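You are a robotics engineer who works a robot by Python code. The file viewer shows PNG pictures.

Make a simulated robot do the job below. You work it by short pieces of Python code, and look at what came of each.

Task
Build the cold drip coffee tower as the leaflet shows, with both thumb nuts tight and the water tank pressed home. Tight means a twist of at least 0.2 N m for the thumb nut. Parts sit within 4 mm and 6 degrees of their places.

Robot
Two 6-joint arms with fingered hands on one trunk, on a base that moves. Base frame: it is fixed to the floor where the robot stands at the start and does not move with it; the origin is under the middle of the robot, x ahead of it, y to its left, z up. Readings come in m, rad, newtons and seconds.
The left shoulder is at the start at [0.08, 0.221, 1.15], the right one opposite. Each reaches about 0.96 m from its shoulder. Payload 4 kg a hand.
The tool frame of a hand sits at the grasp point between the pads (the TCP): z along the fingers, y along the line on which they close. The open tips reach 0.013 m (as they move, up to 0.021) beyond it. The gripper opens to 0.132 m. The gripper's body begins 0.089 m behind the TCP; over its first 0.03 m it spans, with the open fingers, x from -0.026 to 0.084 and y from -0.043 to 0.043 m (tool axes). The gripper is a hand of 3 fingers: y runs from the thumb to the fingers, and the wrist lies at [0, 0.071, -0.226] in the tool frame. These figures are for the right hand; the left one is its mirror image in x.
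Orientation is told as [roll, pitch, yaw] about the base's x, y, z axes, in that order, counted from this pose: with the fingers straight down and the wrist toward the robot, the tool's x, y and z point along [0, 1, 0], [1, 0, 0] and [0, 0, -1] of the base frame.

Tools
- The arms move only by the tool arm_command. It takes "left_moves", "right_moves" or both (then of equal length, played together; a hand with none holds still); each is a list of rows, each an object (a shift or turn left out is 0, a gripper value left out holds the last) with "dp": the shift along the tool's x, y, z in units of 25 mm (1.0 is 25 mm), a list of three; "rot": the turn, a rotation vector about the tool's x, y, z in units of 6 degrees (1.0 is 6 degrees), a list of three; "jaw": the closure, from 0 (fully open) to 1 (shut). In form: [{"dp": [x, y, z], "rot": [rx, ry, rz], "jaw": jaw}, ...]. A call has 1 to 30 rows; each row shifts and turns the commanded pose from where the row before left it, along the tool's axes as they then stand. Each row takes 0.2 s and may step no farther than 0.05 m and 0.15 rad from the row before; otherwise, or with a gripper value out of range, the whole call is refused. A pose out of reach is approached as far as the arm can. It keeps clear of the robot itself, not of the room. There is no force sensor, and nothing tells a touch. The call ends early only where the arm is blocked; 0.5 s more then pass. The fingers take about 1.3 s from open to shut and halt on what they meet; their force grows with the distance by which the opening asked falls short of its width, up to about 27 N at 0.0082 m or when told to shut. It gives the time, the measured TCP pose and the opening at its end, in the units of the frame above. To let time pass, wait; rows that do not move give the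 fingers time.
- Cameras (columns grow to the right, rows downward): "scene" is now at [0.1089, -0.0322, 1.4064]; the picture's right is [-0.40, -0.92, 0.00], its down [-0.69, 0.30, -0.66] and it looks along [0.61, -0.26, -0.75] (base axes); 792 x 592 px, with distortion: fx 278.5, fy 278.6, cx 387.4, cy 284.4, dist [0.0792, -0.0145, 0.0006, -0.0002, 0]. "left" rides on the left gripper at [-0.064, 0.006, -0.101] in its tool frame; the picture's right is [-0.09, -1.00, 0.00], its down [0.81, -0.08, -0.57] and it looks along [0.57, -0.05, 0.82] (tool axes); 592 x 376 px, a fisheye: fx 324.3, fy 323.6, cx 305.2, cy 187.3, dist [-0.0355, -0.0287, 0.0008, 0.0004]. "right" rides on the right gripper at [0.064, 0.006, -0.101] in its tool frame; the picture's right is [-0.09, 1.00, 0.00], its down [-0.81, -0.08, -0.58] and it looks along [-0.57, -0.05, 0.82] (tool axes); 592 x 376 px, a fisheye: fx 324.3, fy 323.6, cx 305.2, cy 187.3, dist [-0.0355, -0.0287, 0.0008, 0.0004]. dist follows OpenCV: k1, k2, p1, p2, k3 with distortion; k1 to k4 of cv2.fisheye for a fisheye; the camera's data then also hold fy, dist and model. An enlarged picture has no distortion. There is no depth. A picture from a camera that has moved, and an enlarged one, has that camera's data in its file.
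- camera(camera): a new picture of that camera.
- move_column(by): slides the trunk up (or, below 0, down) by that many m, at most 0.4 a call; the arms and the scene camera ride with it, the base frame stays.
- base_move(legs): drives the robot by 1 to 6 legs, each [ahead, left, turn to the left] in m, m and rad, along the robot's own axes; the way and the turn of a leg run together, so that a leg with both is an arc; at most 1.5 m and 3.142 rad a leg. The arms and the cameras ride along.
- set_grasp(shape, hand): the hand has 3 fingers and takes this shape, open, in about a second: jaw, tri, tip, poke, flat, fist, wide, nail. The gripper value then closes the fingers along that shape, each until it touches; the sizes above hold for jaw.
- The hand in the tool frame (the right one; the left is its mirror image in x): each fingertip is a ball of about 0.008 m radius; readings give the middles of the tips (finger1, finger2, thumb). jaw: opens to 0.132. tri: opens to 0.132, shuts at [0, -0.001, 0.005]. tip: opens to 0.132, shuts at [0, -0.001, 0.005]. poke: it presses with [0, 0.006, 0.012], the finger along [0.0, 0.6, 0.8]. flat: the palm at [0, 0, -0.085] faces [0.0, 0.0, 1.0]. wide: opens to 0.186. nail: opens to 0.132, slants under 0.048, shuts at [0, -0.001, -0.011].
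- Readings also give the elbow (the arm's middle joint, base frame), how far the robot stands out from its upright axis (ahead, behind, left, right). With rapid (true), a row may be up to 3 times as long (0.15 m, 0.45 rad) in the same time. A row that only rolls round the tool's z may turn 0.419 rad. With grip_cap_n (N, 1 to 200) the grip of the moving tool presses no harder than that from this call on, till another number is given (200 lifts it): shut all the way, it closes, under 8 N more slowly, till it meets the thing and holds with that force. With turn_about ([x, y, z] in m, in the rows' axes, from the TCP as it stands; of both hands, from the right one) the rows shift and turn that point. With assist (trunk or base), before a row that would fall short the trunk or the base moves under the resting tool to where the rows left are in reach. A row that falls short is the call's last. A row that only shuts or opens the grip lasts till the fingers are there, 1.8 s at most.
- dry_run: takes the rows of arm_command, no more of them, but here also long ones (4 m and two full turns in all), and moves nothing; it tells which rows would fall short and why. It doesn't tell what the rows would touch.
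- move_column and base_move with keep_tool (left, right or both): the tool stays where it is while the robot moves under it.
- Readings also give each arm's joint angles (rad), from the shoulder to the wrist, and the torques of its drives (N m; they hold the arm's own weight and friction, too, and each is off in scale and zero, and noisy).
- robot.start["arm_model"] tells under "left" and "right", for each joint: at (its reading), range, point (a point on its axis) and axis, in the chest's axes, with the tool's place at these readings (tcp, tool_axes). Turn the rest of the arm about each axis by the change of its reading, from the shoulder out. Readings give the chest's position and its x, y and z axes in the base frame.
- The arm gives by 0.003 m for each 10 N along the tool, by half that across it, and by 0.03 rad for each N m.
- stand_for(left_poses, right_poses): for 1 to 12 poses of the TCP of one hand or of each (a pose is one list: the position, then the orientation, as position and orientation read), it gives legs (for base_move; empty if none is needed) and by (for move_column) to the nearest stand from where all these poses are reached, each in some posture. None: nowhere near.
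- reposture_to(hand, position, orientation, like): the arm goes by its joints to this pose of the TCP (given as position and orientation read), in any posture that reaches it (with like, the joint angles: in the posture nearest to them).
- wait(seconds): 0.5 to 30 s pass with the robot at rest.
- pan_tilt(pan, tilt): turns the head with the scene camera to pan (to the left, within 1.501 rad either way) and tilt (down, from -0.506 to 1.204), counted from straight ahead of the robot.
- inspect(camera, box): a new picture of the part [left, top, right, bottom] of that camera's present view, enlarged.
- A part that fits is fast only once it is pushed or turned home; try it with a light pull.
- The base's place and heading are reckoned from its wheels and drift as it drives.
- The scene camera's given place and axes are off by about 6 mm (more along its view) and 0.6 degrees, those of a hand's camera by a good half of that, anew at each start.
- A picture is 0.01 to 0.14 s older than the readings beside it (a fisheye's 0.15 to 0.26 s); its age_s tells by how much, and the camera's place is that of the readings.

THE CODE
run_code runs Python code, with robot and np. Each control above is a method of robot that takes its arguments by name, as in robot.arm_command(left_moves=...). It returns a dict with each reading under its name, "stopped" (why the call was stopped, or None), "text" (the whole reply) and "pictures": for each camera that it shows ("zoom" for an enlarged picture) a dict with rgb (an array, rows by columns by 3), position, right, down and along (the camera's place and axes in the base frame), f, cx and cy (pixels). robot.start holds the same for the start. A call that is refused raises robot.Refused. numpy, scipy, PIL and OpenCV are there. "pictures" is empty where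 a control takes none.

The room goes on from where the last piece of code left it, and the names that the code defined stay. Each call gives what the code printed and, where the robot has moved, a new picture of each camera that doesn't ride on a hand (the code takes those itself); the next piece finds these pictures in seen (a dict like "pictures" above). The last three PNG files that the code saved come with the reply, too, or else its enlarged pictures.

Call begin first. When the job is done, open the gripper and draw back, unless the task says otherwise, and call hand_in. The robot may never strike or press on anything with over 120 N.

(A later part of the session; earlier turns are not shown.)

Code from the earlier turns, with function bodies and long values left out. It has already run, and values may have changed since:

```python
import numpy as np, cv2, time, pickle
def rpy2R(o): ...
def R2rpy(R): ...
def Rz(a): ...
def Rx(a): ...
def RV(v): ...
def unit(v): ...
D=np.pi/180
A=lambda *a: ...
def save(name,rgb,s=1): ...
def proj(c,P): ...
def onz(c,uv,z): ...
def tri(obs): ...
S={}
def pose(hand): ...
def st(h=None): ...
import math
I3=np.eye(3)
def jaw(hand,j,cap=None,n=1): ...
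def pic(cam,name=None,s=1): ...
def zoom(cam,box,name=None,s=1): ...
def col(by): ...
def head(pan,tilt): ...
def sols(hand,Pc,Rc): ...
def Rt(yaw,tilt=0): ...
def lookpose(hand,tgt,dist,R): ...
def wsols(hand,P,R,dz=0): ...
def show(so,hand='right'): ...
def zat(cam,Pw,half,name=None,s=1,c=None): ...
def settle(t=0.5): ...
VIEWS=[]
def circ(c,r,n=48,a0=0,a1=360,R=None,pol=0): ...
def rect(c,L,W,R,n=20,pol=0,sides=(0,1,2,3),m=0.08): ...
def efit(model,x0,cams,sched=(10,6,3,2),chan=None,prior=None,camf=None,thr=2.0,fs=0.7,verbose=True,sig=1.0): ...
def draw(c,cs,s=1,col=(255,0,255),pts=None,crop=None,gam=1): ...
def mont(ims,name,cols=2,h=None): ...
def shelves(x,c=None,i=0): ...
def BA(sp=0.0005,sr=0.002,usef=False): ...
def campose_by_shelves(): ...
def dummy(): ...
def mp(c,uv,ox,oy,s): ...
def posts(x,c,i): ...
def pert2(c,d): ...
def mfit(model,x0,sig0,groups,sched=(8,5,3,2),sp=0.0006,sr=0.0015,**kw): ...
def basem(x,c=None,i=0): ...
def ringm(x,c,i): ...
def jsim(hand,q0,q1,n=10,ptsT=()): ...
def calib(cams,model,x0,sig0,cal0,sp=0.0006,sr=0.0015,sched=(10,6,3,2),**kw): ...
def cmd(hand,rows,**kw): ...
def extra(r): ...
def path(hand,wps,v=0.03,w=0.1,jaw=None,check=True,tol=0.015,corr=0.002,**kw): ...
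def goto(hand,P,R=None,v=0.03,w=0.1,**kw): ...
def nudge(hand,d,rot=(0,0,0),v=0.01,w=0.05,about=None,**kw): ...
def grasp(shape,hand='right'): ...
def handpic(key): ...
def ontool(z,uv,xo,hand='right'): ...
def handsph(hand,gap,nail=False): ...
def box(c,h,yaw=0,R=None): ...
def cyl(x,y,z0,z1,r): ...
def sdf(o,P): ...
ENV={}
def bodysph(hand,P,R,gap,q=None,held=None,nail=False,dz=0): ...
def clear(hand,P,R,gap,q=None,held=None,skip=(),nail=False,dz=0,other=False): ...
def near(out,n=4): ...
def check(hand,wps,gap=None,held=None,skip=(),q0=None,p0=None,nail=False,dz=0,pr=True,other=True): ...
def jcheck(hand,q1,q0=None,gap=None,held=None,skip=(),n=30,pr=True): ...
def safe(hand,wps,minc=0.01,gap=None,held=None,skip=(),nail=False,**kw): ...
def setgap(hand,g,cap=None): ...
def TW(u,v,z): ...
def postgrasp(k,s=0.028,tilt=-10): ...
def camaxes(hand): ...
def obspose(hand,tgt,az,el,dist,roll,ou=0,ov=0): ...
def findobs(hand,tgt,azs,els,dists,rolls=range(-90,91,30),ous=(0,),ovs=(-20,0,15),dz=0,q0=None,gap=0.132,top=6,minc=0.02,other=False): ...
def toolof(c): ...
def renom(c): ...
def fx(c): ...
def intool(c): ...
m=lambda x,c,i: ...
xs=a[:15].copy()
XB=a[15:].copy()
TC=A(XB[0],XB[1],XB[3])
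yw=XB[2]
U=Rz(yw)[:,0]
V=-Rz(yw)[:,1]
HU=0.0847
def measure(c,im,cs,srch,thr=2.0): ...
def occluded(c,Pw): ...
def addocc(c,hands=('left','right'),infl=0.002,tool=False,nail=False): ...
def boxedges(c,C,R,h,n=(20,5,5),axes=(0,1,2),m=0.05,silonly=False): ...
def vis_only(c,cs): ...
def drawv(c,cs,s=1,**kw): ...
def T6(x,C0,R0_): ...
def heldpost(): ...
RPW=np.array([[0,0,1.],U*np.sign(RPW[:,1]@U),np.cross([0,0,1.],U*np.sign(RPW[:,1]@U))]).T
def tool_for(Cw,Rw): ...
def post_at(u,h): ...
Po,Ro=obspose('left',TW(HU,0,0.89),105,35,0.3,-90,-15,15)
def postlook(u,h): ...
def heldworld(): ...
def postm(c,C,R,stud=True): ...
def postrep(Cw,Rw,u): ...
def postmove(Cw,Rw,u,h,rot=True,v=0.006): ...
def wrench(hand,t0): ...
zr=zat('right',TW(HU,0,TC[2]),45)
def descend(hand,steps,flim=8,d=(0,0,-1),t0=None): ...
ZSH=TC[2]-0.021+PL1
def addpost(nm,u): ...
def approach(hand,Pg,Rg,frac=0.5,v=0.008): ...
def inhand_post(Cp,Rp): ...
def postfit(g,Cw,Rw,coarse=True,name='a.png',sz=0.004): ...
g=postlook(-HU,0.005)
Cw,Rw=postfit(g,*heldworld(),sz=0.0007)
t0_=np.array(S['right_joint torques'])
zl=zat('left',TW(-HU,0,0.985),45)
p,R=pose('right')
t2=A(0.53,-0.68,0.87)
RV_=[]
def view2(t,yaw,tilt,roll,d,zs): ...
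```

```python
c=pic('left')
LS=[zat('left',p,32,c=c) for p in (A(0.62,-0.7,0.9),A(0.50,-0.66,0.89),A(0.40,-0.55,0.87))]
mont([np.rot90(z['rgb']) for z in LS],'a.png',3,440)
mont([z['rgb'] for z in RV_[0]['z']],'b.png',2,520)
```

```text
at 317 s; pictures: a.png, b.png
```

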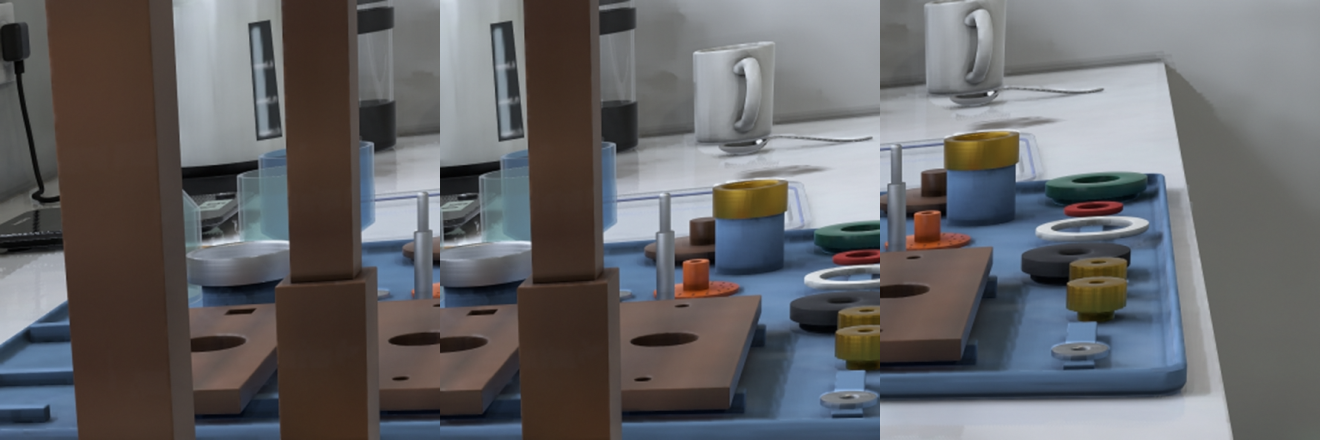

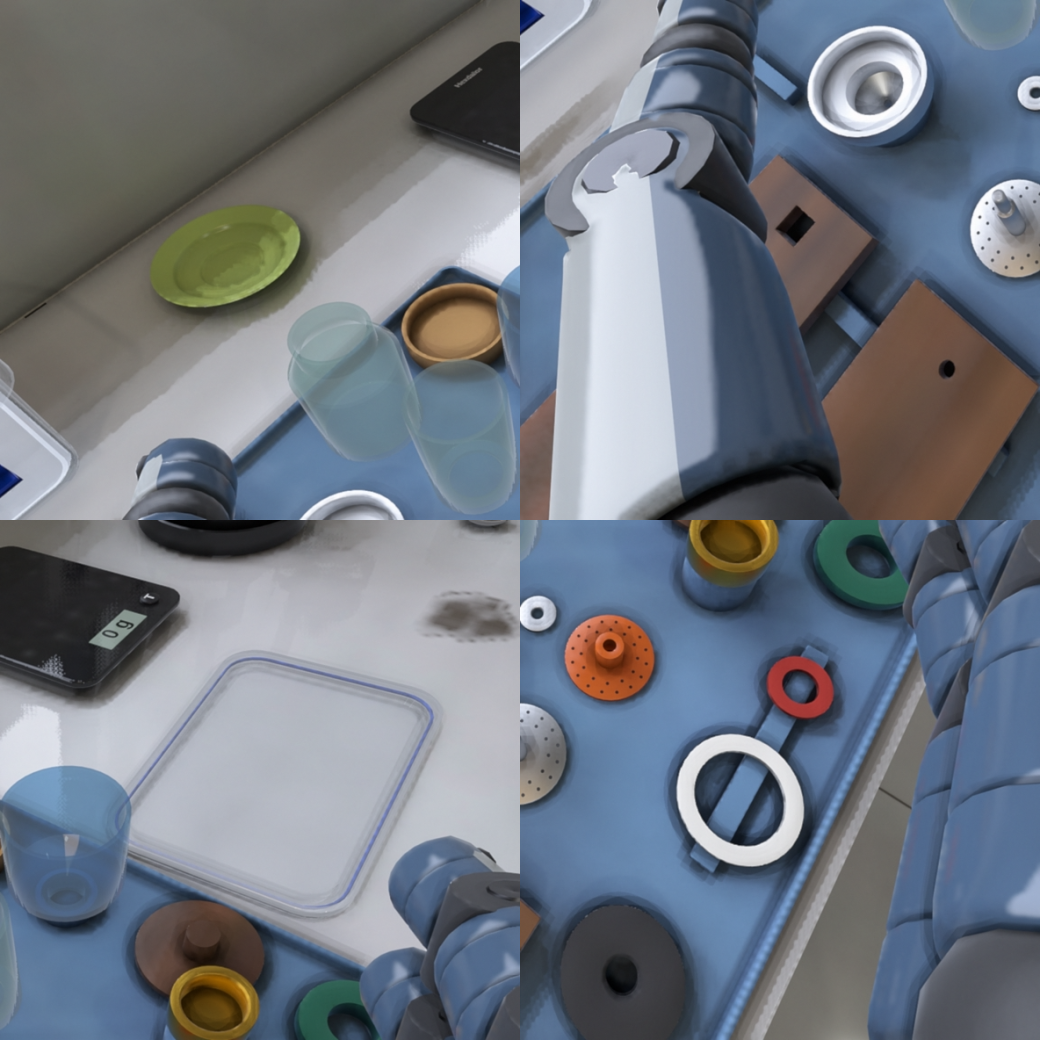

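```python
F3=[fx(v['full']) for v in RV_]; off=[(0,0),(592,0),(0,376)]
clk={'coaster':[(270,97),(829,72),(198,467)],'funnel':[(213,216),(813,251),(250,646)],'washB':[(302,224),(902,227),(319,592)],'orange':[(341,246),(943,243),(361,596)],
'filter':[(293,294),(906,298),(340,646)],'gasket':[(401,311),(1005,297),(426,626)],'oring':[(433,258),(1033,243),(443,578)],'valve':[(404,182),(1006,187),(410,552)],
'tlid':[(396,156),(989,130),(381,483)],'green':[(464,192),(1062,168),(463,502)],'tank':[(327,87),(906,76),(285,483)],'tube':[(272,141),(856,165),(263,583)],'carafe':[(209,108),(765,130),(172,581)],'black':[None,(963,362),(400,684)]}
PT={}
for k,v in clk.items():
    X,r=tri([(F3[i],A(*v[i])-off[i]) for i in range(3) if v[i] is not None]); PT[k]=X; print(k,X,(r*1000).round(1))
POOL=[addocc(fx(z),('right',)) for v in RV_+VIEWS for z in v['z']]+[addocc(fx(v['mid']),('right',)) for v in VIEWS]
def pickviews(X,r,n=6,pool=None):
    out=[]
    for c in (POOL if pool is None else pool):
        cc=circ(X,r,16)['P']; uv=proj(c,cc); H,W=c['rgb'].shape[:2]
        if ((cc-c['position'])@c['along']).min()<0.02: continue
        ok=(uv[:,0]>3)&(uv[:,0]<W-3)&(uv[:,1]>3)&(uv[:,1]<H-3)&~occluded(c,cc)
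        if ok.mean()>0.7 and not any(np.allclose(c['position'],o[1]['position']) for o in out): out.append((-ok.mean()+np.linalg.norm(X-c['position']),c))
    out.sort(key=lambda o:o[0]); return [o[1] for o in out[:n]]
def cropat(c,cs,X,r,size=200,gam=1):
    uv=proj(c,X)[0]; h=max(12,int(np.linalg.norm(proj(c,X+c['right']*r)[0]-uv))); pad=2*h+int(np.abs(uv).max())*0
    M=np.array([[size/(2*h),0,size/2-uv[0]*size/(2*h)],[0,size/(2*h),size/2-uv[1]*size/(2*h)]]); im=cv2.warpAffine(np.asarray(c['rgb'],np.uint8),M,(size,size),flags=cv2.INTER_CUBIC)
    if gam!=1: im=(255*(im/255.)**gam).astype(np.uint8)
    if cs:
        for u,v in np.c_[proj(c,np.vstack([k['P'] for k in cs])),np.ones(sum(len(k['P']) for k in cs))]@M.T:
            if abs(u)<3000 and abs(v)<3000: cv2.circle(im,(int(u*16),int(v*16)),13,(255,0,255),-1,cv2.LINE_AA,4)
    return im
def rim(c,X,r,n=40,far=False,pol=0):
    k=circ(X,r,n,pol=pol)
    if far:
        d=unit((c['position']-X)*[1,1,0]); k['vis']=(k['O']@d)<np.sign(far)*0.25 if far>0 else (k['O']@d)>-0.25
    return k
def rimfit(X,r,cams,sched=(8,5,3,2),far=False,thr=1.5,sig=(0.005,0.005,0.008,0.004)):
    x=efit(lambda x,c,i:[rim(c,x[:3],x[3],far=far)],np.r_[X,r],cams,sched,prior=sig,thr=thr,verbose=False); return x
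R0s=dict(coaster=0.039,funnel=0.031,washB=0.009,orange=0.021,filter=0.021,gasket=0.026,oring=0.013,valve=0.019,tlid=0.038,green=0.028,tank=0.036,tube=0.026,carafe=0.021,black=0.025)
PT['nut1']=A(0.413,-0.406,0.872); PT['nut2']=A(0.405,-0.454,0.872); PT['washA']=A(0.436,-0.311,0.865); R0s.update(nut1=0.012,nut2=0.012,washA=0.009)
PR={}; ims=[]
for k in PT:
    cams=pickviews(PT[k],R0s[k]); x=rimfit(PT[k],R0s[k],cams,(12,8,5,3,2),far=True); PR[k]=x; print(k,len(cams),x)
    ims+=[cropat(c,[circ(x[:3],x[3],30)],x[:3],x[3]*1.6,145) for c in (cams*3)[:3]]
mont(ims,'a.png',9)
```

```text
coaster [ 0.641  -0.7825  0.8692] [1.  1.  0.6]
funnel [ 0.5931 -0.5952  0.8974] [0.8 1.8 1.5]
washB [ 0.5185 -0.6401  0.8567] [0.7 1.1 0.4]
orange [ 0.4711 -0.6349  0.8565] [0.4 0.6 0.4]
filter [ 0.4922 -0.5672  0.8577] [0.6 0.2 0.4]
gasket [ 0.3877 -0.5948  0.8626] [0.6 0.8 0.4]
oring [ 0.3763 -0.6589  0.8642] [0.5 1.  0.6]
valve [ 0.4349 -0.7036  0.9071] [0.3 0.4 0.4]
tlid [ 0.4558 -0.7629  0.8624] [0.4 1.  0.8]
green [ 0.3639 -0.7474  0.8671] [0.4 0.2 0.6]
tank [ 0.5474 -0.7693  0.9333] [0.8 1.3 0.6]
tube [ 0.5684 -0.6833  0.927 ] [1.2 2.2 1.9]
carafe [ 0.6519 -0.6902  0.9396] [2.2 4.  2.2]
black [ 0.4124 -0.5143  0.8762] [0.2 0.2]
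Traceback (most recent call last):
  File "code58", line 36, in <module>
    cams=pickviews(PT[k],R0s[k]); x=rimfit(PT[k],R0s[k],cams,(12,8,5,3,2),far=True); PR[k]=x; print(k,len(cams),x)
                                    ~~~~~~^^^^^^^^^^^^^^^^^^^^^^^^^^^^^^^^^^^^^^^^^
  File "code58", line 31, in rimfit
    x=efit(lambda x,c,i:[rim(c,x[:3],x[3],far=far)],np.r_[X,r],cams,sched,prior=sig,thr=thr,verbose=False); return x
  File "code58", line 31, in <lambda>
    x=efit(lambda x,c,i:[rim(c,x[:3],x[3],far=far)],np.r_[X,r],cams,sched,prior=sig,thr=thr,verbose=False); return x
                         ~~~^^^^^^^^^^^^^^^^^^^^^^
  File "code58", line 28, in rim
    d=unit((c['position']-X)*[1,1,0]); k['vis']=(k['O']@d)<np.sign(far)*0.25 if far>0 else (k['O']@d)>-0.25
                                                           ~~~~~~~^^^^^
numpy._core._exceptions._UFuncNoLoopError: ufunc 'sign' did not contain a loop with signature matching types <class 'numpy.dtypes.BoolDType'> -> None
at 317 s; pictures: none, as the robot has not moved
```

```python
def rim(c,X,r,n=40,far=0,pol=0):
    "far=1: only the far half, -1: only the near half"
    k=circ(X,r,n,pol=pol)
    if far:
        d=(c['position']-X)*[1,1,0]; L=np.linalg.norm(d)+1e-9; k['vis']=((k['O']@d)<r+0.25*L*0.5) if far>0 else ((k['O']@d)>r)
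    return k
PR={}; ims=[]
for k in PT:
    cams=pickviews(PT[k],R0s[k]); x=rimfit(PT[k],R0s[k],cams,(10,8,5,3,2),far=1); PR[k]=x; print(k,len(cams),x)
    ims+=[cropat(c,[circ(x[:3],x[3],30)],x[:3],x[3]*1.6,145) for c in (cams*3)[:3]]
mont(ims,'a.png',9)
```

```text
coaster 6 [ 0.6427 -0.7828  0.8696  0.0399]
funnel 6 [ 0.5935 -0.5939  0.8986  0.0326]
washB 6 [ 0.5185 -0.6397  0.8553  0.0107]
orange 6 [ 0.4709 -0.6343  0.8552  0.0245]
filter 6 [ 0.4924 -0.5666  0.8556  0.025 ]
gasket 6 [ 0.3861 -0.5947  0.8623  0.0291]
oring 6 [ 0.3757 -0.6587  0.8645  0.0157]
valve 6 [ 0.4362 -0.7009  0.9077  0.0192]
tlid 6 [ 0.4555 -0.7628  0.8651  0.0386]
green 6 [ 0.3606 -0.7472  0.8642  0.0295]
tank 6 [ 0.5485 -0.7708  0.9342  0.0376]
tube 6 [ 0.5689 -0.683   0.9317  0.0274]
carafe 6 [ 0.6522 -0.6905  0.944   0.0206]
black 6 [ 0.4087 -0.5054  0.8648  0.0273]
nut1 6 [ 0.4126 -0.4062  0.8696  0.0127]
nut2 6 [ 0.4047 -0.4536  0.8689  0.0129]
washA 6 [ 0.434  -0.3107  0.8627  0.0108]
at 317 s; pictures: a.png
```

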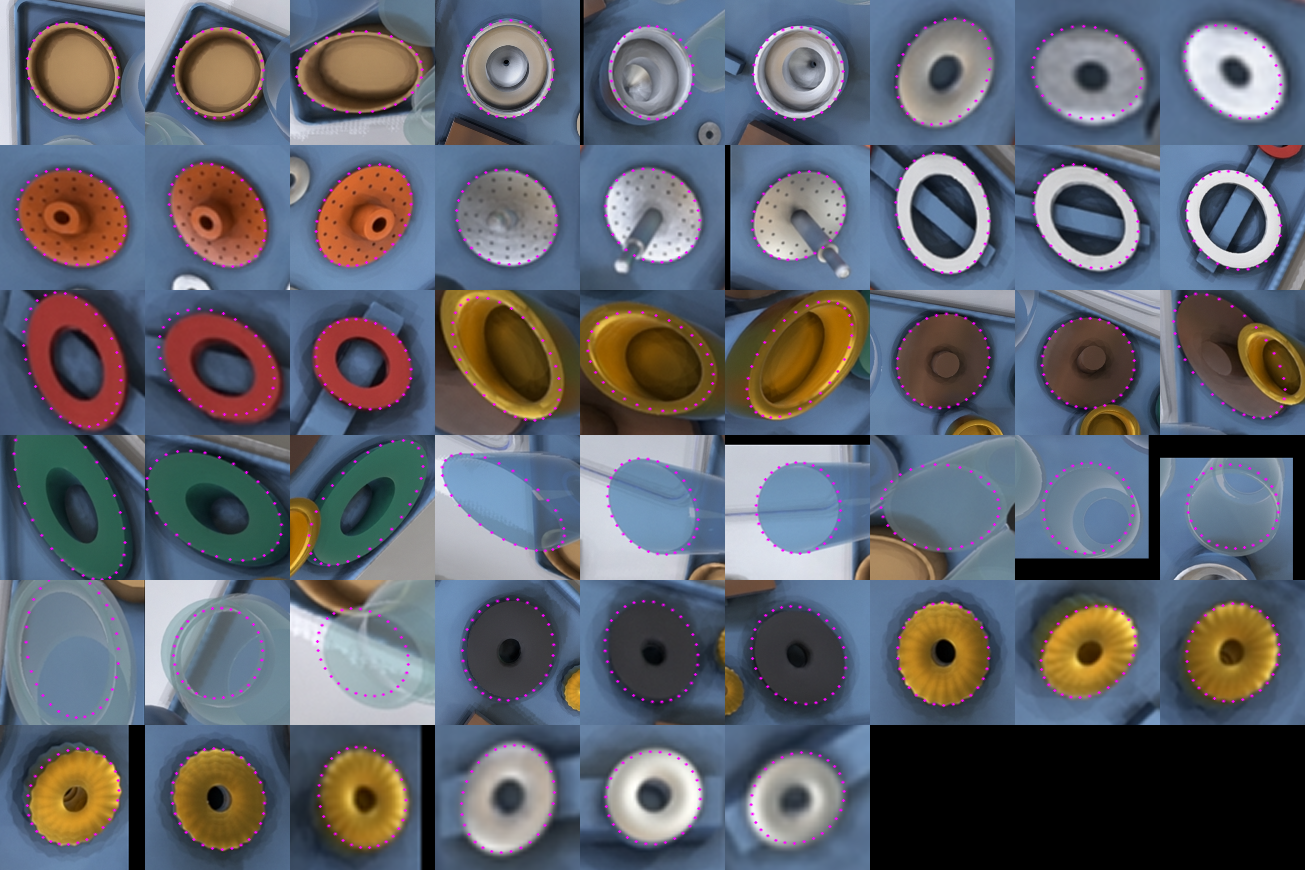

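```python
ZT=0.8535
ENV['tray']=box((0.545,-0.565,0.845),(0.26,0.19,0.0085),yw)
ENV['funnel']=cyl(*PR['funnel'][:2],ZT,0.8986,0.0326); ENV['tube']=cyl(*PR['tube'][:2],ZT,0.932,0.0275); ENV['tank']=cyl(*PR['tank'][:2],ZT,0.9345,0.0378)
ENV['carafe']=cyl(*PR['carafe'][:2],ZT,0.925,0.034); ENV['carafeN']=cyl(*PR['carafe'][:2],ZT,0.945,0.023)
ENV['filter']=cyl(*PR['filter'][:2],ZT,0.935,0.005); ENV['valve']=cyl(*PR['valve'][:2],ZT,0.908,0.0215); ENV['tlid']=cyl(*PR['tlid'][:2],ZT,0.865,0.0386); ENV['tlidK']=cyl(*PR['tlid'][:2],ZT,0.882,0.011)
ENV['orange']=cyl(*PR['orange'][:2],ZT,0.875,0.008)
for k in ('green','black','nut1','nut2','gasket','oring','washA','coaster'): ENV[k]=cyl(*PR[k][:2],ZT,PR[k][2],PR[k][3])
# tray rim
cc=fx(RV_[2]['full']); print('tray corners',onz(cc,[[163,417-376],[497,468-376]],0.862))
Pc=A(*PR['coaster'][:2],0.8635+0.005)
for yaw in (110,120,128,135,145,160):
    print(yaw,near(clear('right',Pc,Rt(yaw),0.088,skip=('coaster',))))
def sols_at(hand,P,R,bx,by,bh,cz):
    Rb=Rz(bh); return sols(hand,Rb.T@(np.array(P)-A(bx,by,cz)-Rb@A(0.003,0,0)),Rb.T@R)
for stn in [(0.02,-0.13,0),(0.0,-0.17,0)]:
  for cz in (1.4,1.3,1.22):
    print(stn,cz,'coaster',show(sols_at('right',Pc,Rt(128),*stn,cz)))
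    for yaw in (170,-160,-145,-115,-100,135,150):
        Pp=TW(0,0,0.8895+0.005); so=sols_at('right',Pp,Rt(yaw),*stn,cz)
        if so and cz<1.35: print('    place',yaw,show(so)[:1],near(clear('right',Pp,Rt(yaw),0.088,skip=('base','counter')),2))
for cz in (1.5,1.4,1.3):
    for nm,x in (('mid',xs[0:2]),('top',xs[3:5])): print('P',cz,nm,show(sols_at('right',A(*x,0.874)-U*0.025,Rt(170.5),0,0,0,cz)))
dummy()
```

```text
tray corners [[ 0.683  -0.8427  0.862 ]
 [ 0.3163 -0.7896  0.862 ]]
110 carafe -7.2(f2p0), tray 2.0(f1d0), carafeN 3.8(f2p0), counter 4.5(f1d0)
120 carafe 0.3(f2p0), tray 2.0(f1d0), counter 4.5(f1d0), carafeN 11.3(f2p0)
128 tray 2.0(f1d0), counter 4.5(f1d0), tank 6.3(f1p0), carafe 7.6(f2p0)
135 tank -0.1(f1p0), tray 2.0(f1d0), counter 4.5(f1d0), carafe 14.5(f2p0)
145 tank -7.9(f1p0), tray 2.0(f1d0), counter 4.5(f1d0), carafe 24.1(f2p)
160 tank -13.5(f1p0), tray 2.0(f1d0), counter 4.5(f1d0), tube 33.6(f2p0)
(0.02, -0.13, 0) 1.4 coaster [([0.65, 0.76, 0.0, 0.75, -0.23, -0.84, -2.79], 0.21)]
(0.02, -0.13, 0) 1.3 coaster [([0.65, 0.75, 0.0, 1.06, -0.19, -1.13, -2.86], 0.14)]
    place 170 [([-0.91, 0.82, 0.0, 1.0, -0.61, -1.47, -2.1], 0.54)] PR2 -13.3(cam), PR1 -7.5(cam)
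    place -160 [([-0.87, 0.73, 0.0, 1.16, -0.34, -1.28, -2.63], 0.38)] PR1 5.6(cam), PR2 8.4(cam)
    place -145 [([-0.84, 0.71, 0.0, 1.2, -0.16, -1.23, -2.91], 0.09)] PR2 1.8(wrist), PR3 9.0(wrist)
    place -115 [([-0.78, 0.72, 0.0, 1.19, 0.24, -1.25, 2.79], 0.21)] PR2 -34.9(wrist), PR3 -26.6(wrist)
    place -100 [([-0.76, 0.74, 0.0, 1.14, 0.41, -1.31, 2.51], 0.49)] PR2 -43.3(wrist), PR3 -36.6(wrist)
    place 135 [([-0.92, 1.02, 0.0, 0.61, -0.7, -1.71, -1.51], 0.3)] PL2 12.6(wrist), PL3 19.8(wrist)
    place 150 [([-0.92, 0.92, 0.0, 0.81, -0.69, -1.61, -1.77], 0.39)] PR1 6.7(cam), PR2 9.6(cam)
(0.02, -0.13, 0) 1.22 coaster [([0.65, 0.81, 0.0, 1.19, -0.17, -1.32, -2.9], 0.11)]
    place 170 [([-0.91, 0.89, 0.0, 1.11, -0.6, -1.62, -2.2], 0.39)] PR2 -13.3(cam), PR1 -7.5(cam)
    place -160 [([-0.87, 0.81, 0.0, 1.27, -0.33, -1.45, -2.69], 0.32)] PR1 5.6(cam), PR2 8.4(cam)
    place -145 [([-0.84, 0.79, 0.0, 1.3, -0.15, -1.41, -2.94], 0.06)] PR2 1.8(wrist), PR3 9.0(wrist)
    place -115 [([-0.78, 0.79, 0.0, 1.29, 0.23, -1.42, 2.83], 0.17)] PR2 -34.9(wrist), PR3 -26.6(wrist)
    place -100 [([-0.76, 0.82, 0.0, 1.24, 0.4, -1.48, 2.59], 0.42)] PR2 -43.3(wrist), PR3 -36.6(wrist)
    place 135 [([-0.92, 1.05, 0.0, 0.79, -0.73, -1.86, -1.64], 0.14)] PL2 12.6(wrist), PL3 19.8(wrist)
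    place 150 [([-0.92, 0.97, 0.0, 0.95, -0.7, -1.76, -1.89], 0.25)] PR1 6.7(cam), PR2 9.6(cam)
(0.0, -0.17, 0) 1.4 coaster [([0.58, 0.73, 0.0, 0.8, -0.28, -0.88, -2.71], 0.3)]
(0.0, -0.17, 0) 1.3 coaster [([0.58, 0.72, 0.0, 1.1, -0.23, -1.16, -2.79], 0.21)]
    place 170 [([-0.92, 1.03, 0.0, 0.58, -0.63, -1.31, -1.97], 0.55)] PR2 -13.3(cam), PR1 -7.5(cam)
    place -160 [([-0.89, 0.89, 0.0, 0.87, -0.37, -1.16, -2.56], 0.44)] PR1 5.6(cam), PR2 8.4(cam)
    place -145 [([-0.86, 0.86, 0.0, 0.92, -0.18, -1.11, -2.87], 0.13)] PR2 1.8(wrist), PR3 9.0(wrist)
    place -115 [([-0.8, 0.87, 0.0, 0.91, 0.23, -1.12, 2.78], 0.22)] PR2 -34.9(wrist), PR3 -26.6(wrist)
    place -100 [([-0.78, 0.9, 0.0, 0.84, 0.42, -1.18, 2.48], 0.52)] PR2 -43.3(wrist), PR3 -36.6(wrist)
(0.0, -0.17, 0) 1.22 coaster [([0.57, 0.79, 0.0, 1.22, -0.22, -1.35, -2.83], 0.17)]
    place 170 [([-0.92, 1.05, 0.0, 0.77, -0.61, -1.49, -2.1], 0.52)] PR2 -13.3(cam), PR1 -7.5(cam)
    place -160 [([-0.89, 0.94, 0.0, 1.0, -0.34, -1.33, -2.63], 0.37)] PR1 5.6(cam), PR2 8.4(cam)
    place -145 [([-0.86, 0.92, 0.0, 1.05, -0.16, -1.29, -2.9], 0.1)] PR2 1.8(wrist), PR3 9.0(wrist)
    place -115 [([-0.8, 0.92, 0.0, 1.04, 0.22, -1.3, 2.83], 0.18)] PR2 -34.9(wrist), PR3 -26.6(wrist)
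    place -100 [([-0.78, 0.95, 0.0, 0.98, 0.39, -1.35, 2.55], 0.45)] PR2 -43.3(wrist), PR3 -36.6(wrist)
    place 150 [([-0.93, 1.21, 0.0, 0.45, -0.69, -1.57, -1.72], 0.41)] PR1 6.7(cam), PR2 9.6(cam)
P 1.5 mid [([0.46, 0.35, 0.0, 1.15, 0.25, -0.84, 2.75], 0.25)]
P 1.5 top [([0.53, 0.06, 0.0, 1.54, 0.28, -0.95, 2.69], 0.31), ([0.53, 0.06, 0.0, 1.54, -2.86, 0.95, -0.45], 0.0)]
P 1.4 mid [([0.46, 0.34, 0.0, 1.45, 0.2, -1.13, 2.83], 0.17)]
P 1.4 top [([0.53, 0.07, 0.0, 1.81, 0.24, -1.23, 2.77], 0.23)]
P 1.3 mid [([0.46, 0.41, 0.0, 1.65, 0.19, -1.39, 2.88], 0.12)]
P 1.3 top [([0.53, 0.17, 0.0, 2.01, 0.23, -1.51, 2.84], 0.16)]
at 317 s; pictures: none, as the robot has not moved
```

```python
lib=r'''
WT=[I3.copy(),np.zeros(3)]
def upd(r):
    Rw_,tw=WT
    for k,v in r.items():
        if k=='pictures': continue
        if k.endswith('_position') or k.endswith('_elbow') or k=='chest position': v=list((Rw_@np.array(v)+tw).round(5).tolist())
        elif k.endswith('_orientation'): v=list(R2rpy(Rw_@rpy2R(v)).round(5).tolist())
        elif k=='chest axes': v=(np.array(v)@Rw_.T).tolist()
        S[k]=v
    return r
def tag(c,cam):
    Rw_,tw=WT; c['position']=Rw_@np.array(c['position'])+tw
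    for k in('right','down','along'): c[k]=Rw_@np.array(c[k])
    c['cam']=cam; c['S']={k:v for k,v in S.items() if k not in('text','arm_model')}
def repost(hand,P,R,like=None):
    Rw_,tw=WT; kw={} if like is None else {'like':[float(x) for x in like]}
    r=upd(robot.reposture_to(hand=hand,position=[float(x) for x in Rw_.T@(np.array(P)-tw)],orientation=[float(x) for x in R2rpy(Rw_.T@R)],**kw))
    if r['stopped']: print('STOPPED',r['stopped'])
    if extra(r): print('NOTE',extra(r))
    return r
def safe_repost(hand,P,R,sel=None,held=None,minc=0.03):
    so=wsols(hand,P,R); so=[q for q in so if (sel is None or sel(q))]
    if not so: raise RuntimeError('no posture')
    d,_=jcheck(hand,so[0],held=held)
    if d<minc: raise RuntimeError('joint path too close')
    return repost(hand,P,R,so[0])
def basepose():
    x,y,h=S['robot x, y, heading']; p=WT[0]@A(x,y,0)+WT[1]; return A(p[0],p[1],h+math.atan2(WT[0][1,0],WT[0][0,0]))
def drive(x,y,h=0):
    b=basepose(); d=Rz(b[2]).T@A(x-b[0],y-b[1],0)
    r=upd(robot.base_move(legs=[[float(d[0]),float(d[1]),float(h-b[2])]])); print('base',basepose(),r['stopped'],extra(r))
def register(groups,model,sched=(14,10,6,3,2),sig=(0.01,0.01,0.02),name='a.png',apply=True):
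    "groups: lists of pictures; finds the planar error of the odometry"
    cams=[fx(c) for g in groups for c in g]; gi=[k for k,g in enumerate(groups) for c in g]; b=np.r_[basepose()[:2],0]
    def cf(x,i):
        c=cams[i] if len(x)==3 else pert2(cams[i],x[3+6*gi[i]:9+6*gi[i]]); Rr=Rz(x[2]); e=dict(c); e['position']=b+Rr@(c['position']-b)+A(x[0],x[1],0)
        for k in('right','down','along'): e[k]=Rr@c[k]
        return e
    x=efit(model,np.zeros(3),cams,sched[:3],prior=sig,camf=cf,thr=1.5,verbose=False); sg=[]
    for g in groups: sg+=[0.0015]*3+[0.002]*3 if g[0]['cam']=='scene' else [0.0005]*3+[0.0005]*3
    x=efit(model,np.r_[x,np.zeros(6*len(groups))],cams,sched[2:],prior=lambda y:y/np.r_[sig,sg],camf=cf,thr=1.5)
    print('odometry error mm, mrad',(x[:3]*1000).round(2),'\n',(x[3:].reshape(-1,6)*1000).round(1))
    mont([drawv(cf(x,i),model(x,cf(x,i),i)) for i in range(len(cams))],name,4,330)
    if apply:
        Rr=Rz(x[2]); WT[1]=b+Rr@(WT[1]-b)+A(x[0],x[1],0); WT[0]=Rr@WT[0]; settle()
'''
open('lib13.py','w').write(lib); exec(lib)
safe('left',[(A(0.54,0.47,1.08),pose('left')[1])],minc=0.02)
safe('right',[(A(0.55,-0.6,1.15),Rt(-170,20))])
safe_repost('right',A(0.52,-0.52,1.13),Rt(125,15),sel=lambda q:q[5]<0)
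st()
drive(0.02,-0.13); st()
```

```text
path err 0.0000 margin 0.25 jump 0.04 minq1 0.21 q [ 0.96  0.3   0.    1.38  2.07 -1.76  1.35] | cloth 38.4(f2d0), counter 100.0(f1d0), PL2 105.3(thd0), PL3 113.6(thd0)
path err 0.0000 margin 0.27 jump 0.07 minq1 0.63 q [ 0.68  0.63  0.    1.82  0.32 -1.73  2.33] | carafeN 132.5(thd0), tank 138.5(thd0), tube 142.5(thd0), carafe 149.0(thd0)
Traceback (most recent call last):
  File "code61", line 51, in <module>
    safe_repost('right',A(0.52,-0.52,1.13),Rt(125,15),sel=lambda q:q[5]<0)
    ~~~~~~~~~~~^^^^^^^^^^^^^^^^^^^^^^^^^^^^^^^^^^^^^^^^^^^^^^^^^^^^^^^^^^^
RuntimeError: no posture
at 321 s; pictures: scene
```

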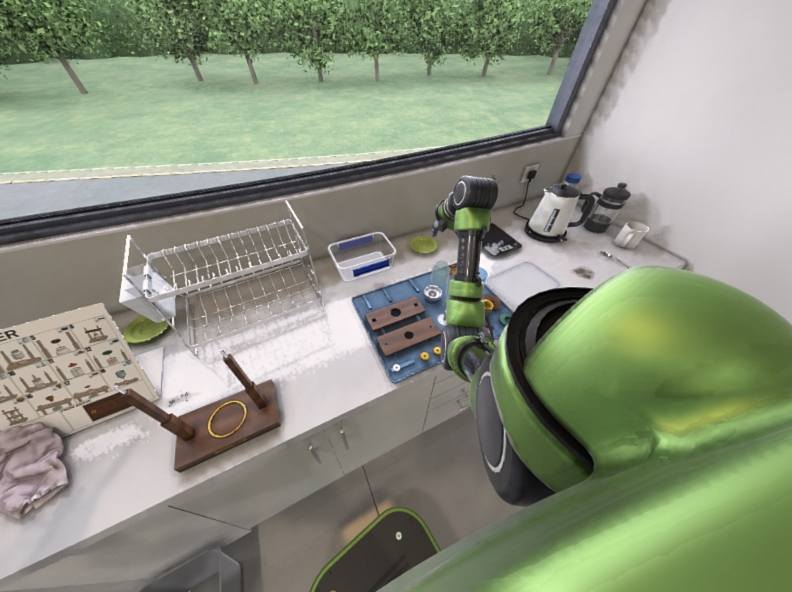

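```python
drive(0.02,-0.13); st()
for Pp,R in [(A(0.56,-0.62,1.09),Rt(115,10)),(A(0.58,-0.66,1.08),Rt(115,5)),(A(0.58,-0.62,1.1),Rt(120,15))]: print(show(wsols('right',Pp,R)))
o=findobs('left',TW(0,0,0.9),[120,135,150],[30,40],[0.36],rolls=(-90,-60,-30),ous=(-10,10),ovs=(0,15),top=4,minc=0.04)
```

```text
base [ 0.0172 -0.1267 -0.007 ] None []
left [0.5613, 0.3441, 1.0805] [-1.128, 1.133, 1.382] gap 0.1321 q [0.965, 0.304, 0.0, 1.389, 2.068, -1.758, 1.358]
right [0.569, -0.7284, 1.1486] [0.353, -0.004, -2.963] gap 0.1321 q [0.686, 0.63, 0.0, 1.827, 0.328, -1.742, 2.323]
t 323.1 base [0.0172, -0.1267, -0.007] chest [0.0225, -0.1274, 1.4014] stopped None
[([0.39, 0.56, 0.0, 1.78, -0.58, -1.82, -2.76], 0.19), ([0.39, 0.56, 0.0, 1.78, 2.56, 1.82, 0.38], 0.19)]
[([0.47, 0.59, 0.0, 1.68, -0.47, -1.71, -2.71], 0.29), ([0.47, 0.59, 0.0, 1.68, 2.67, 1.71, 0.43], 0.19)]
[([0.35, 0.62, 0.0, 1.69, 2.52, 1.8, 0.3], 0.21), ([0.35, 0.62, 0.0, 1.69, -0.62, -1.8, -2.84], 0.16)]
0.60 (135, 30, 0.36, -90, -10, 15) [0.474 0.33  1.042] [ 1.1  -0.18  0.    1.85  2.01 -1.41  1.17] PL2 96.7(thd0), PL3 105.1(thd0)
0.56 (135, 30, 0.36, -90, 10, 15) [0.462 0.347 1.006] [ 1.14 -0.18  0.    1.95  1.68 -1.45  1.18] PL2 95.7(thd0), counter 100.1(f1d0)
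0.51 (135, 40, 0.36, -90, -10, 15) [0.49  0.307 1.075] [ 1.03 -0.2   0.    2.05  1.83 -1.33  1.26] PL2 60.5(thd0), PL3 66.3(thd0)
0.49 (150, 30, 0.36, -90, -10, 0) [0.413 0.274 1.039] [ 1.22 -0.41  0.    2.08  1.95 -1.45  1.32] PL2 128.1(thd0), counter 131.0(f1d0)
at 323 s; pictures: scene
```

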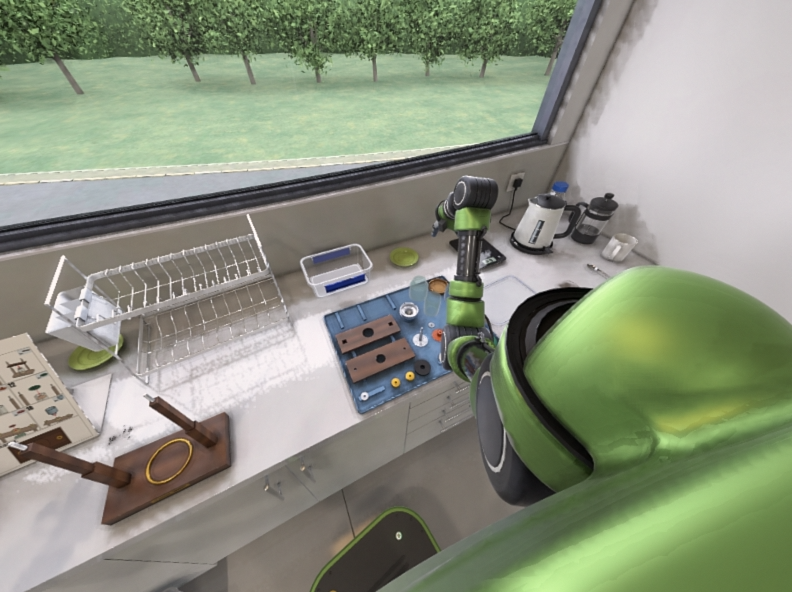

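```python
safe_repost('right',A(0.58,-0.66,1.10),Rt(115,7),sel=lambda q:q[5]<0)
R=Rt(115,15); Pp=lookpose('right',A(0.555,-0.43,0.87),0.32,R); safe('right',[(Pp,R)],minc=0.03)
Po,Ro=obspose('left',TW(0,0,0.9),135,30,0.36,-90,-10,15); safe('left',[(Po,Ro)],minc=0.03); settle()
def basem2(c=None):
    cs=rect(TC,XB[4],XB[5],Rz(yw),20,0); return cs
def reg_pics():
    c=pic('right'); zr=addocc(zat('right',A(0.555,-0.42,0.87),150,c=c))
    c=pic('left'); zl=addocc(zat('left',TC,130,c=c)); return zr,zl
zr,zl=reg_pics()
register([[zr],[zl]],lambda x,c,i: shelves(xs) if i==0 else basem2())
```

```text
joint path | carafeN 142.8(thd0), tank 157.0(thd0), tube 158.4(thd0), filter 161.1(f1d0)
path err 0.0141 margin 0.00 jump 0.05 minq1 0.29 q [ 0.03  0.29  0.    2.09 -0.84 -2.01 -2.67] | filter 118.0(thd0), tube 137.1(thd0), carafeN 138.1(thd0), tank 154.2(thd0)
Traceback (most recent call last):
  File "code63", line 2, in <module>
    R=Rt(115,15); Pp=lookpose('right',A(0.555,-0.43,0.87),0.32,R); safe('right',[(Pp,R)],minc=0.03)
                                                                   ~~~~^^^^^^^^^^^^^^^^^^^^^^^^^^^^
RuntimeError: path not ok err 0.0141 margin 0.000 jump 0.05 q [ 0.0307  0.2921  0.      2.0867 -0.8406 -2.0071 -2.665 ]
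at 329 s; pictures: scene
```

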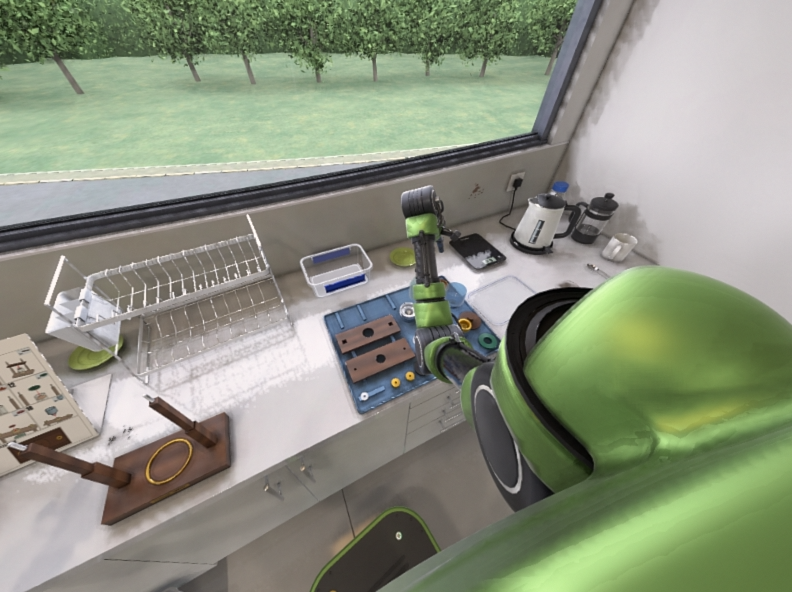

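```python
R=Rt(135,10); Pp=lookpose('right',A(0.555,-0.43,0.87),0.31,R); safe('right',[(Pp,R)],minc=0.03)
Po,Ro=obspose('left',TW(0,0,0.9),135,30,0.36,-90,-10,15); safe('left',[(Po,Ro)],minc=0.03); settle()
def basem2(c=None):
    cs=rect(TC,XB[4],XB[5],Rz(yw),20,0); return cs
def reg_pics():
    c=pic('right'); zr=addocc(zat('right',A(0.555,-0.42,0.87),150,c=c))
    c=pic('left'); zl=addocc(zat('left',TC,130,c=c)); return zr,zl
zr,zl=reg_pics()
register([[zr],[zl]],lambda x,c,i: shelves(xs) if i==0 else basem2())
```

```text
path err 0.0000 margin 0.15 jump 0.06 minq1 0.19 q [ 0.15  0.19  0.    2.19 -0.53 -1.82 -2.85] | filter 105.2(thd0), tube 126.5(thd0), carafeN 130.2(thd0), funnel 136.5(thd0)
path err 0.0000 margin 0.30 jump 0.07 minq1 -0.19 q [ 1.1  -0.19  0.    1.85  2.01 -1.41  1.17] | PL2 69.1(thd0), PL3 74.3(thd0), cloth 106.6(f2d0), counter 112.1(f1d0)
fit: inliers ['198/208 0.15', '70/80 0.16']
odometry error mm, mrad [-0.36  1.7  -0.52] 
 [[-0.1 -0.6 -0.3 -0.2 -0.  -0. ]
 [ 0.1  0.6 -0.1  0.1  0.   0.1]]
at 335 s; pictures: scene, a.png
```

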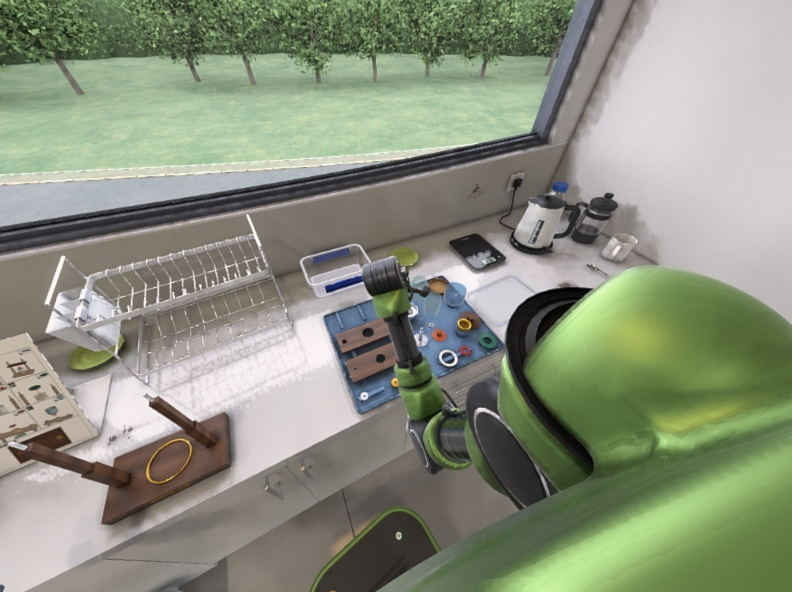

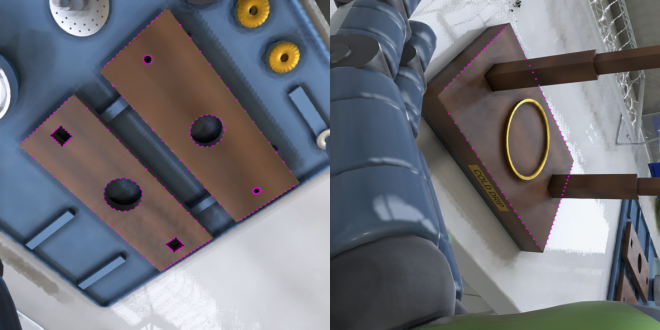

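```python
Pc=A(*PR['coaster'][:2],0.865+0.005); Rc=Rt(128)
safe('right',[(A(0.56,-0.6,1.08),Rt(125,5))],minc=0.03)
col(-0.05); setgap('right',0.087)
safe('right',[(Pc+A(0,0,0.16),Rc),(Pc+A(0,0,0.09),Rc)],minc=0.01); settle()
c=pic('right'); z=addocc(fx(zat('right',Pc,100,c=c)))
x=rimfit(PR['coaster'][:3],PR['coaster'][3],[z],far=1,sig=(0.003,0.003,0.0003,0.0003)); print(x,x-PR['coaster'])
tips=Pc+np.array(S['right_fingertips'])@Rc.T
mont([draw(fx(c),[circ(PR[k][:3],PR[k][3]) for k in ('coaster','tank','carafe','tube')],1.3),draw(z,[circ(x[:3],x[3])]+[circ(t,0.008,16) for t in tips])],'a.png',2,490)
check('right',[(Pc,Rc)],skip=('coaster',))['clear']
```

```text
path err 0.0000 margin 0.14 jump 0.05 minq1 0.23 q [ 0.39  0.48  0.    1.88 -0.42 -1.76 -2.82] | filter 111.9(thd0), carafeN 126.7(thd0), tube 127.8(thd0), funnel 138.7(thd0)
path err 0.0000 margin 0.09 jump 0.09 minq1 0.50 q [ 0.65  0.78  0.    1.12 -0.18 -1.22 -2.88] | tank 20.1(f1d0), carafeN 25.1(f2d0), carafe 28.3(f2d0), tube 42.9(f2d0)
[ 0.6431 -0.7847  0.8695  0.0397] [ 0.0004 -0.0019 -0.     -0.0002]
path err 0.0000 margin 0.13 jump 0.05 minq1 0.75 q [ 0.65  0.75  0.    0.91 -0.2  -0.99 -2.83] | tray 3.5(f1d0), counter 6.0(f1d0), tank 6.3(f1p0), carafe 7.6(f2p0)
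at 343 s; pictures: scene, a.png
```

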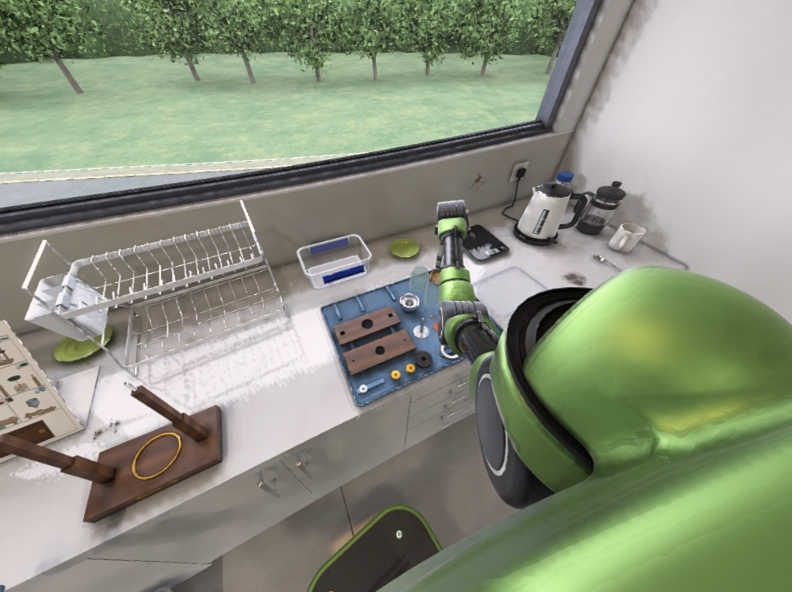

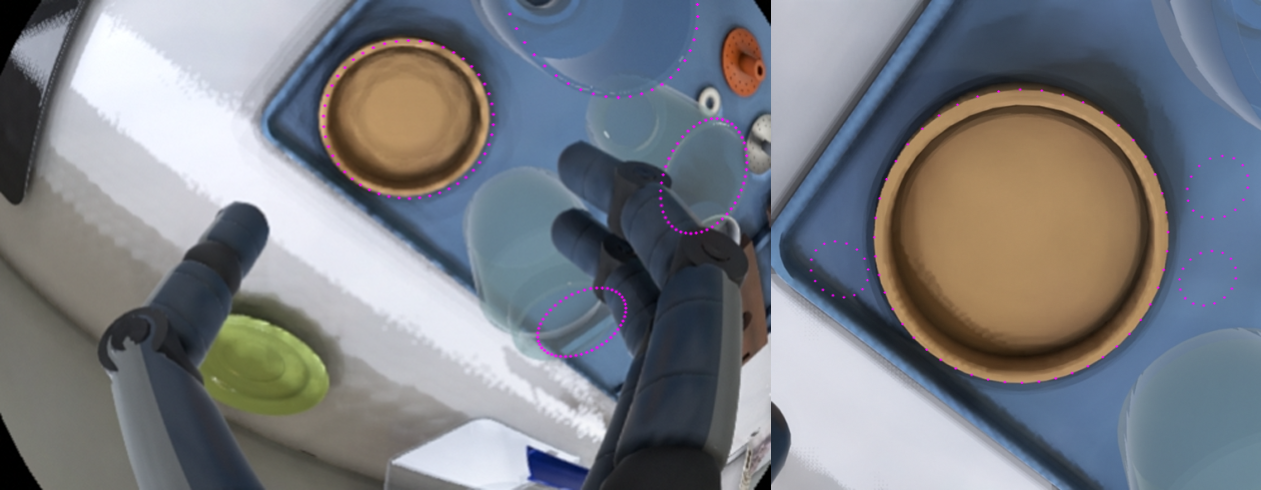

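```python
PR['coaster']=x; Pc=A(x[0],x[1]+0.0005,0.8655+0.005); Rc=Rt(130)
t0_=np.array(S['right_joint torques'])
c=approach('right',Pc,Rc,frac=0.75,v=0.01); print(wrench('right',t0_))
z1=zat('right',Pc,170,c=c)
jaw('right',1,cap=6); jaw('right',1,cap=12); settle(); print(S['right_finger_gap'],S['right_fingertips'])
pg,Rg=toolof(pic('right'))
nudge('right',[0,0,0.02],v=0.006); nudge('right',[0,0,0.10],v=0.012); settle(); print(S['right_finger_gap'],S['right_fingertips'])
z2=zat('right',pose('right')[0],170)
def disc(x,X0,R0_=I3):
    "5-dof pose of a round part: centre shift x[:3], lean x[3:5]"
    return X0+x[:3],R0_@RV([x[3],x[4],0])
ct=addocc(intool(z2),tool=True); X0=Rg.T@(A(x[0],x[1],x[2])-pg); RU=Rg.T
xx=efit(lambda y,c,i:[circ(disc(y,X0,RU)[0],x[3],60,R=disc(y,X0,RU)[1])],np.zeros(5),[ct],(14,8,4,2),prior=[.002,.002,.001,.03,.03]); print(X0,xx)
HC,HR=disc(xx,X0,RU)
mont([z1['rgb'],drawv(ct,[circ(HC,x[3],60,R=HR)])],'a.png',2,450)
```

```text
left to go [ 1.7 -0.2 -0.4] [-0.45 -0.08  0.26]
[ 0.4069 -0.5964 -1.0075]
0.0719 [[0.0119, 0.044, 0.0051], [-0.0117, 0.0445, 0.005], [-0.0006, -0.0459, 0.0035]]
0.0719 [[0.0119, 0.044, 0.0051], [-0.0117, 0.0445, 0.005], [-0.0006, -0.0459, 0.0035]]
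fit: inliers ['48/60 0.14']
[-0.0009 -0.0017  0.0014] [ 0.0003  0.002  -0.0004 -0.0094 -0.0045]
at 353 s; pictures: scene, a.png
```

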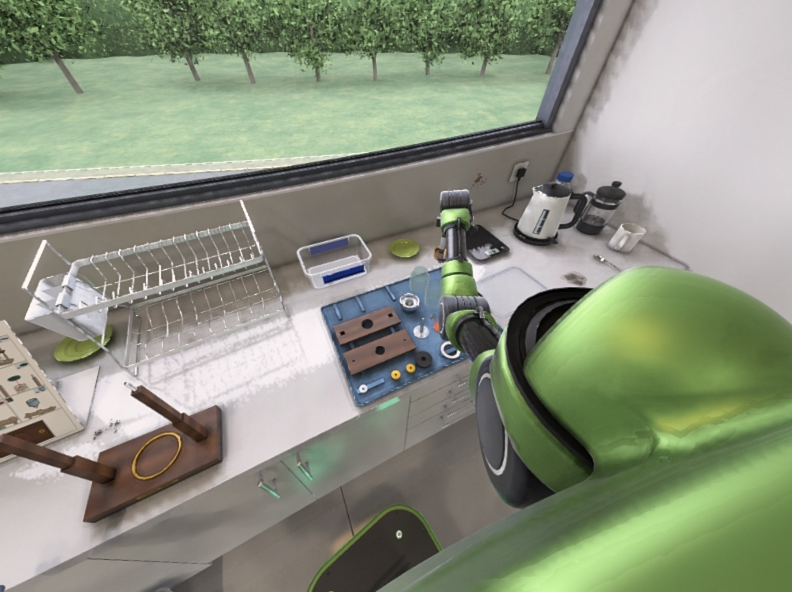

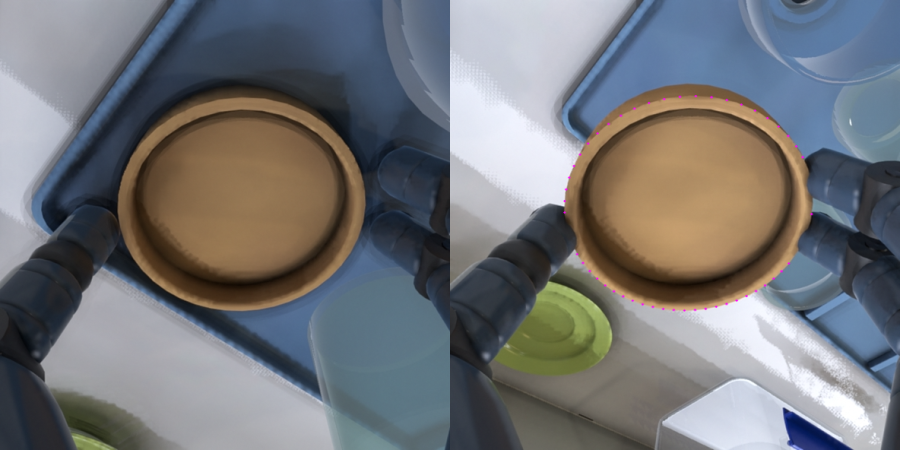

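```python
ENV.pop('coaster',None)
def heldcyl(r,z0,z1,C=None,R=None,rs=0.008):
    "spheres lining a held round part; z0,z1 along its up axis from its reference centre"
    C=HC if C is None else C; R=HR if R is None else R; o=[]
    for z in np.linspace(z0+min(rs,(z1-z0)/2),z1-min(rs,(z1-z0)/2),max(1,int((z1-z0)/0.015))):
        for a in np.arange(12)*30*D: o.append(np.r_[C+R@A((r-rs)*np.cos(a),(r-rs)*np.sin(a),z),rs])
    return np.array(o)
def tool_up(X,Rtool):
    "tool pose near Rtool that puts the held part upright with its reference centre at X"
    a=Rtool@HR[:,2]; rv=np.cross(a,[0,0,1]); n=np.linalg.norm(rv); R=RV(rv/(n+1e-12)*np.arcsin(min(n,1)))@Rtool
    return np.array(X)-R@HC,R
hc=heldcyl(0.04,-0.016,0)
for yaw in (138,142,146):
  for y0 in (165,180):
    wps=[(A(0.60,-0.66,1.03),Rt(128)),(A(0.56,-0.35,1.0),Rt(150)),tool_up(TW(-0.2,-0.1,0.95),Rt(y0)),tool_up(TW(-0.07,-0.13,0.94),Rt(y0)),tool_up(TW(0,-0.09,0.93),Rt((y0+yaw)/2)),tool_up(TW(0,0,0.92),Rt(yaw))]
    s=check('right',wps,held=hc)
dummy()
```

```text
path err 0.0000 margin 0.09 jump 0.14 minq1 0.18 q [-0.92  0.98  0.    0.62 -0.68 -1.63 -1.52] | PL2 19.6(wrist), PR2 21.7(cam), PL3 23.6(wrist), base 24.9(held)
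path err 0.0000 margin 0.09 jump 0.11 minq1 0.17 q [-0.92  0.98  0.    0.62 -0.68 -1.63 -1.52] | PL2 19.6(wrist), PR2 21.7(cam), PL3 23.6(wrist), base 24.9(held)
path err 0.0000 margin 0.09 jump 0.12 minq1 0.18 q [-0.92  0.95  0.    0.67 -0.68 -1.61 -1.6 ] | PR2 16.9(cam), PL2 23.8(wrist), base 24.9(held), PR1 28.0(cam)
path err 0.0000 margin 0.09 jump 0.11 minq1 0.17 q [-0.92  0.95  0.    0.67 -0.68 -1.61 -1.6 ] | PR2 16.9(cam), PL2 23.8(wrist), base 24.9(held), PR1 28.0(cam)
path err 0.0000 margin 0.09 jump 0.11 minq1 0.18 q [-0.92  0.93  0.    0.72 -0.68 -1.59 -1.67] | PR2 12.1(cam), PR1 24.9(cam), base 24.9(held), PL2 27.2(wrist)
path err 0.0000 margin 0.09 jump 0.12 minq1 0.17 q [-0.92  0.93  0.    0.72 -0.68 -1.59 -1.67] | PR2 12.1(cam), PR1 24.9(cam), base 24.9(held), PL2 27.2(wrist)
at 353 s; pictures: none, as the robot has not moved
```

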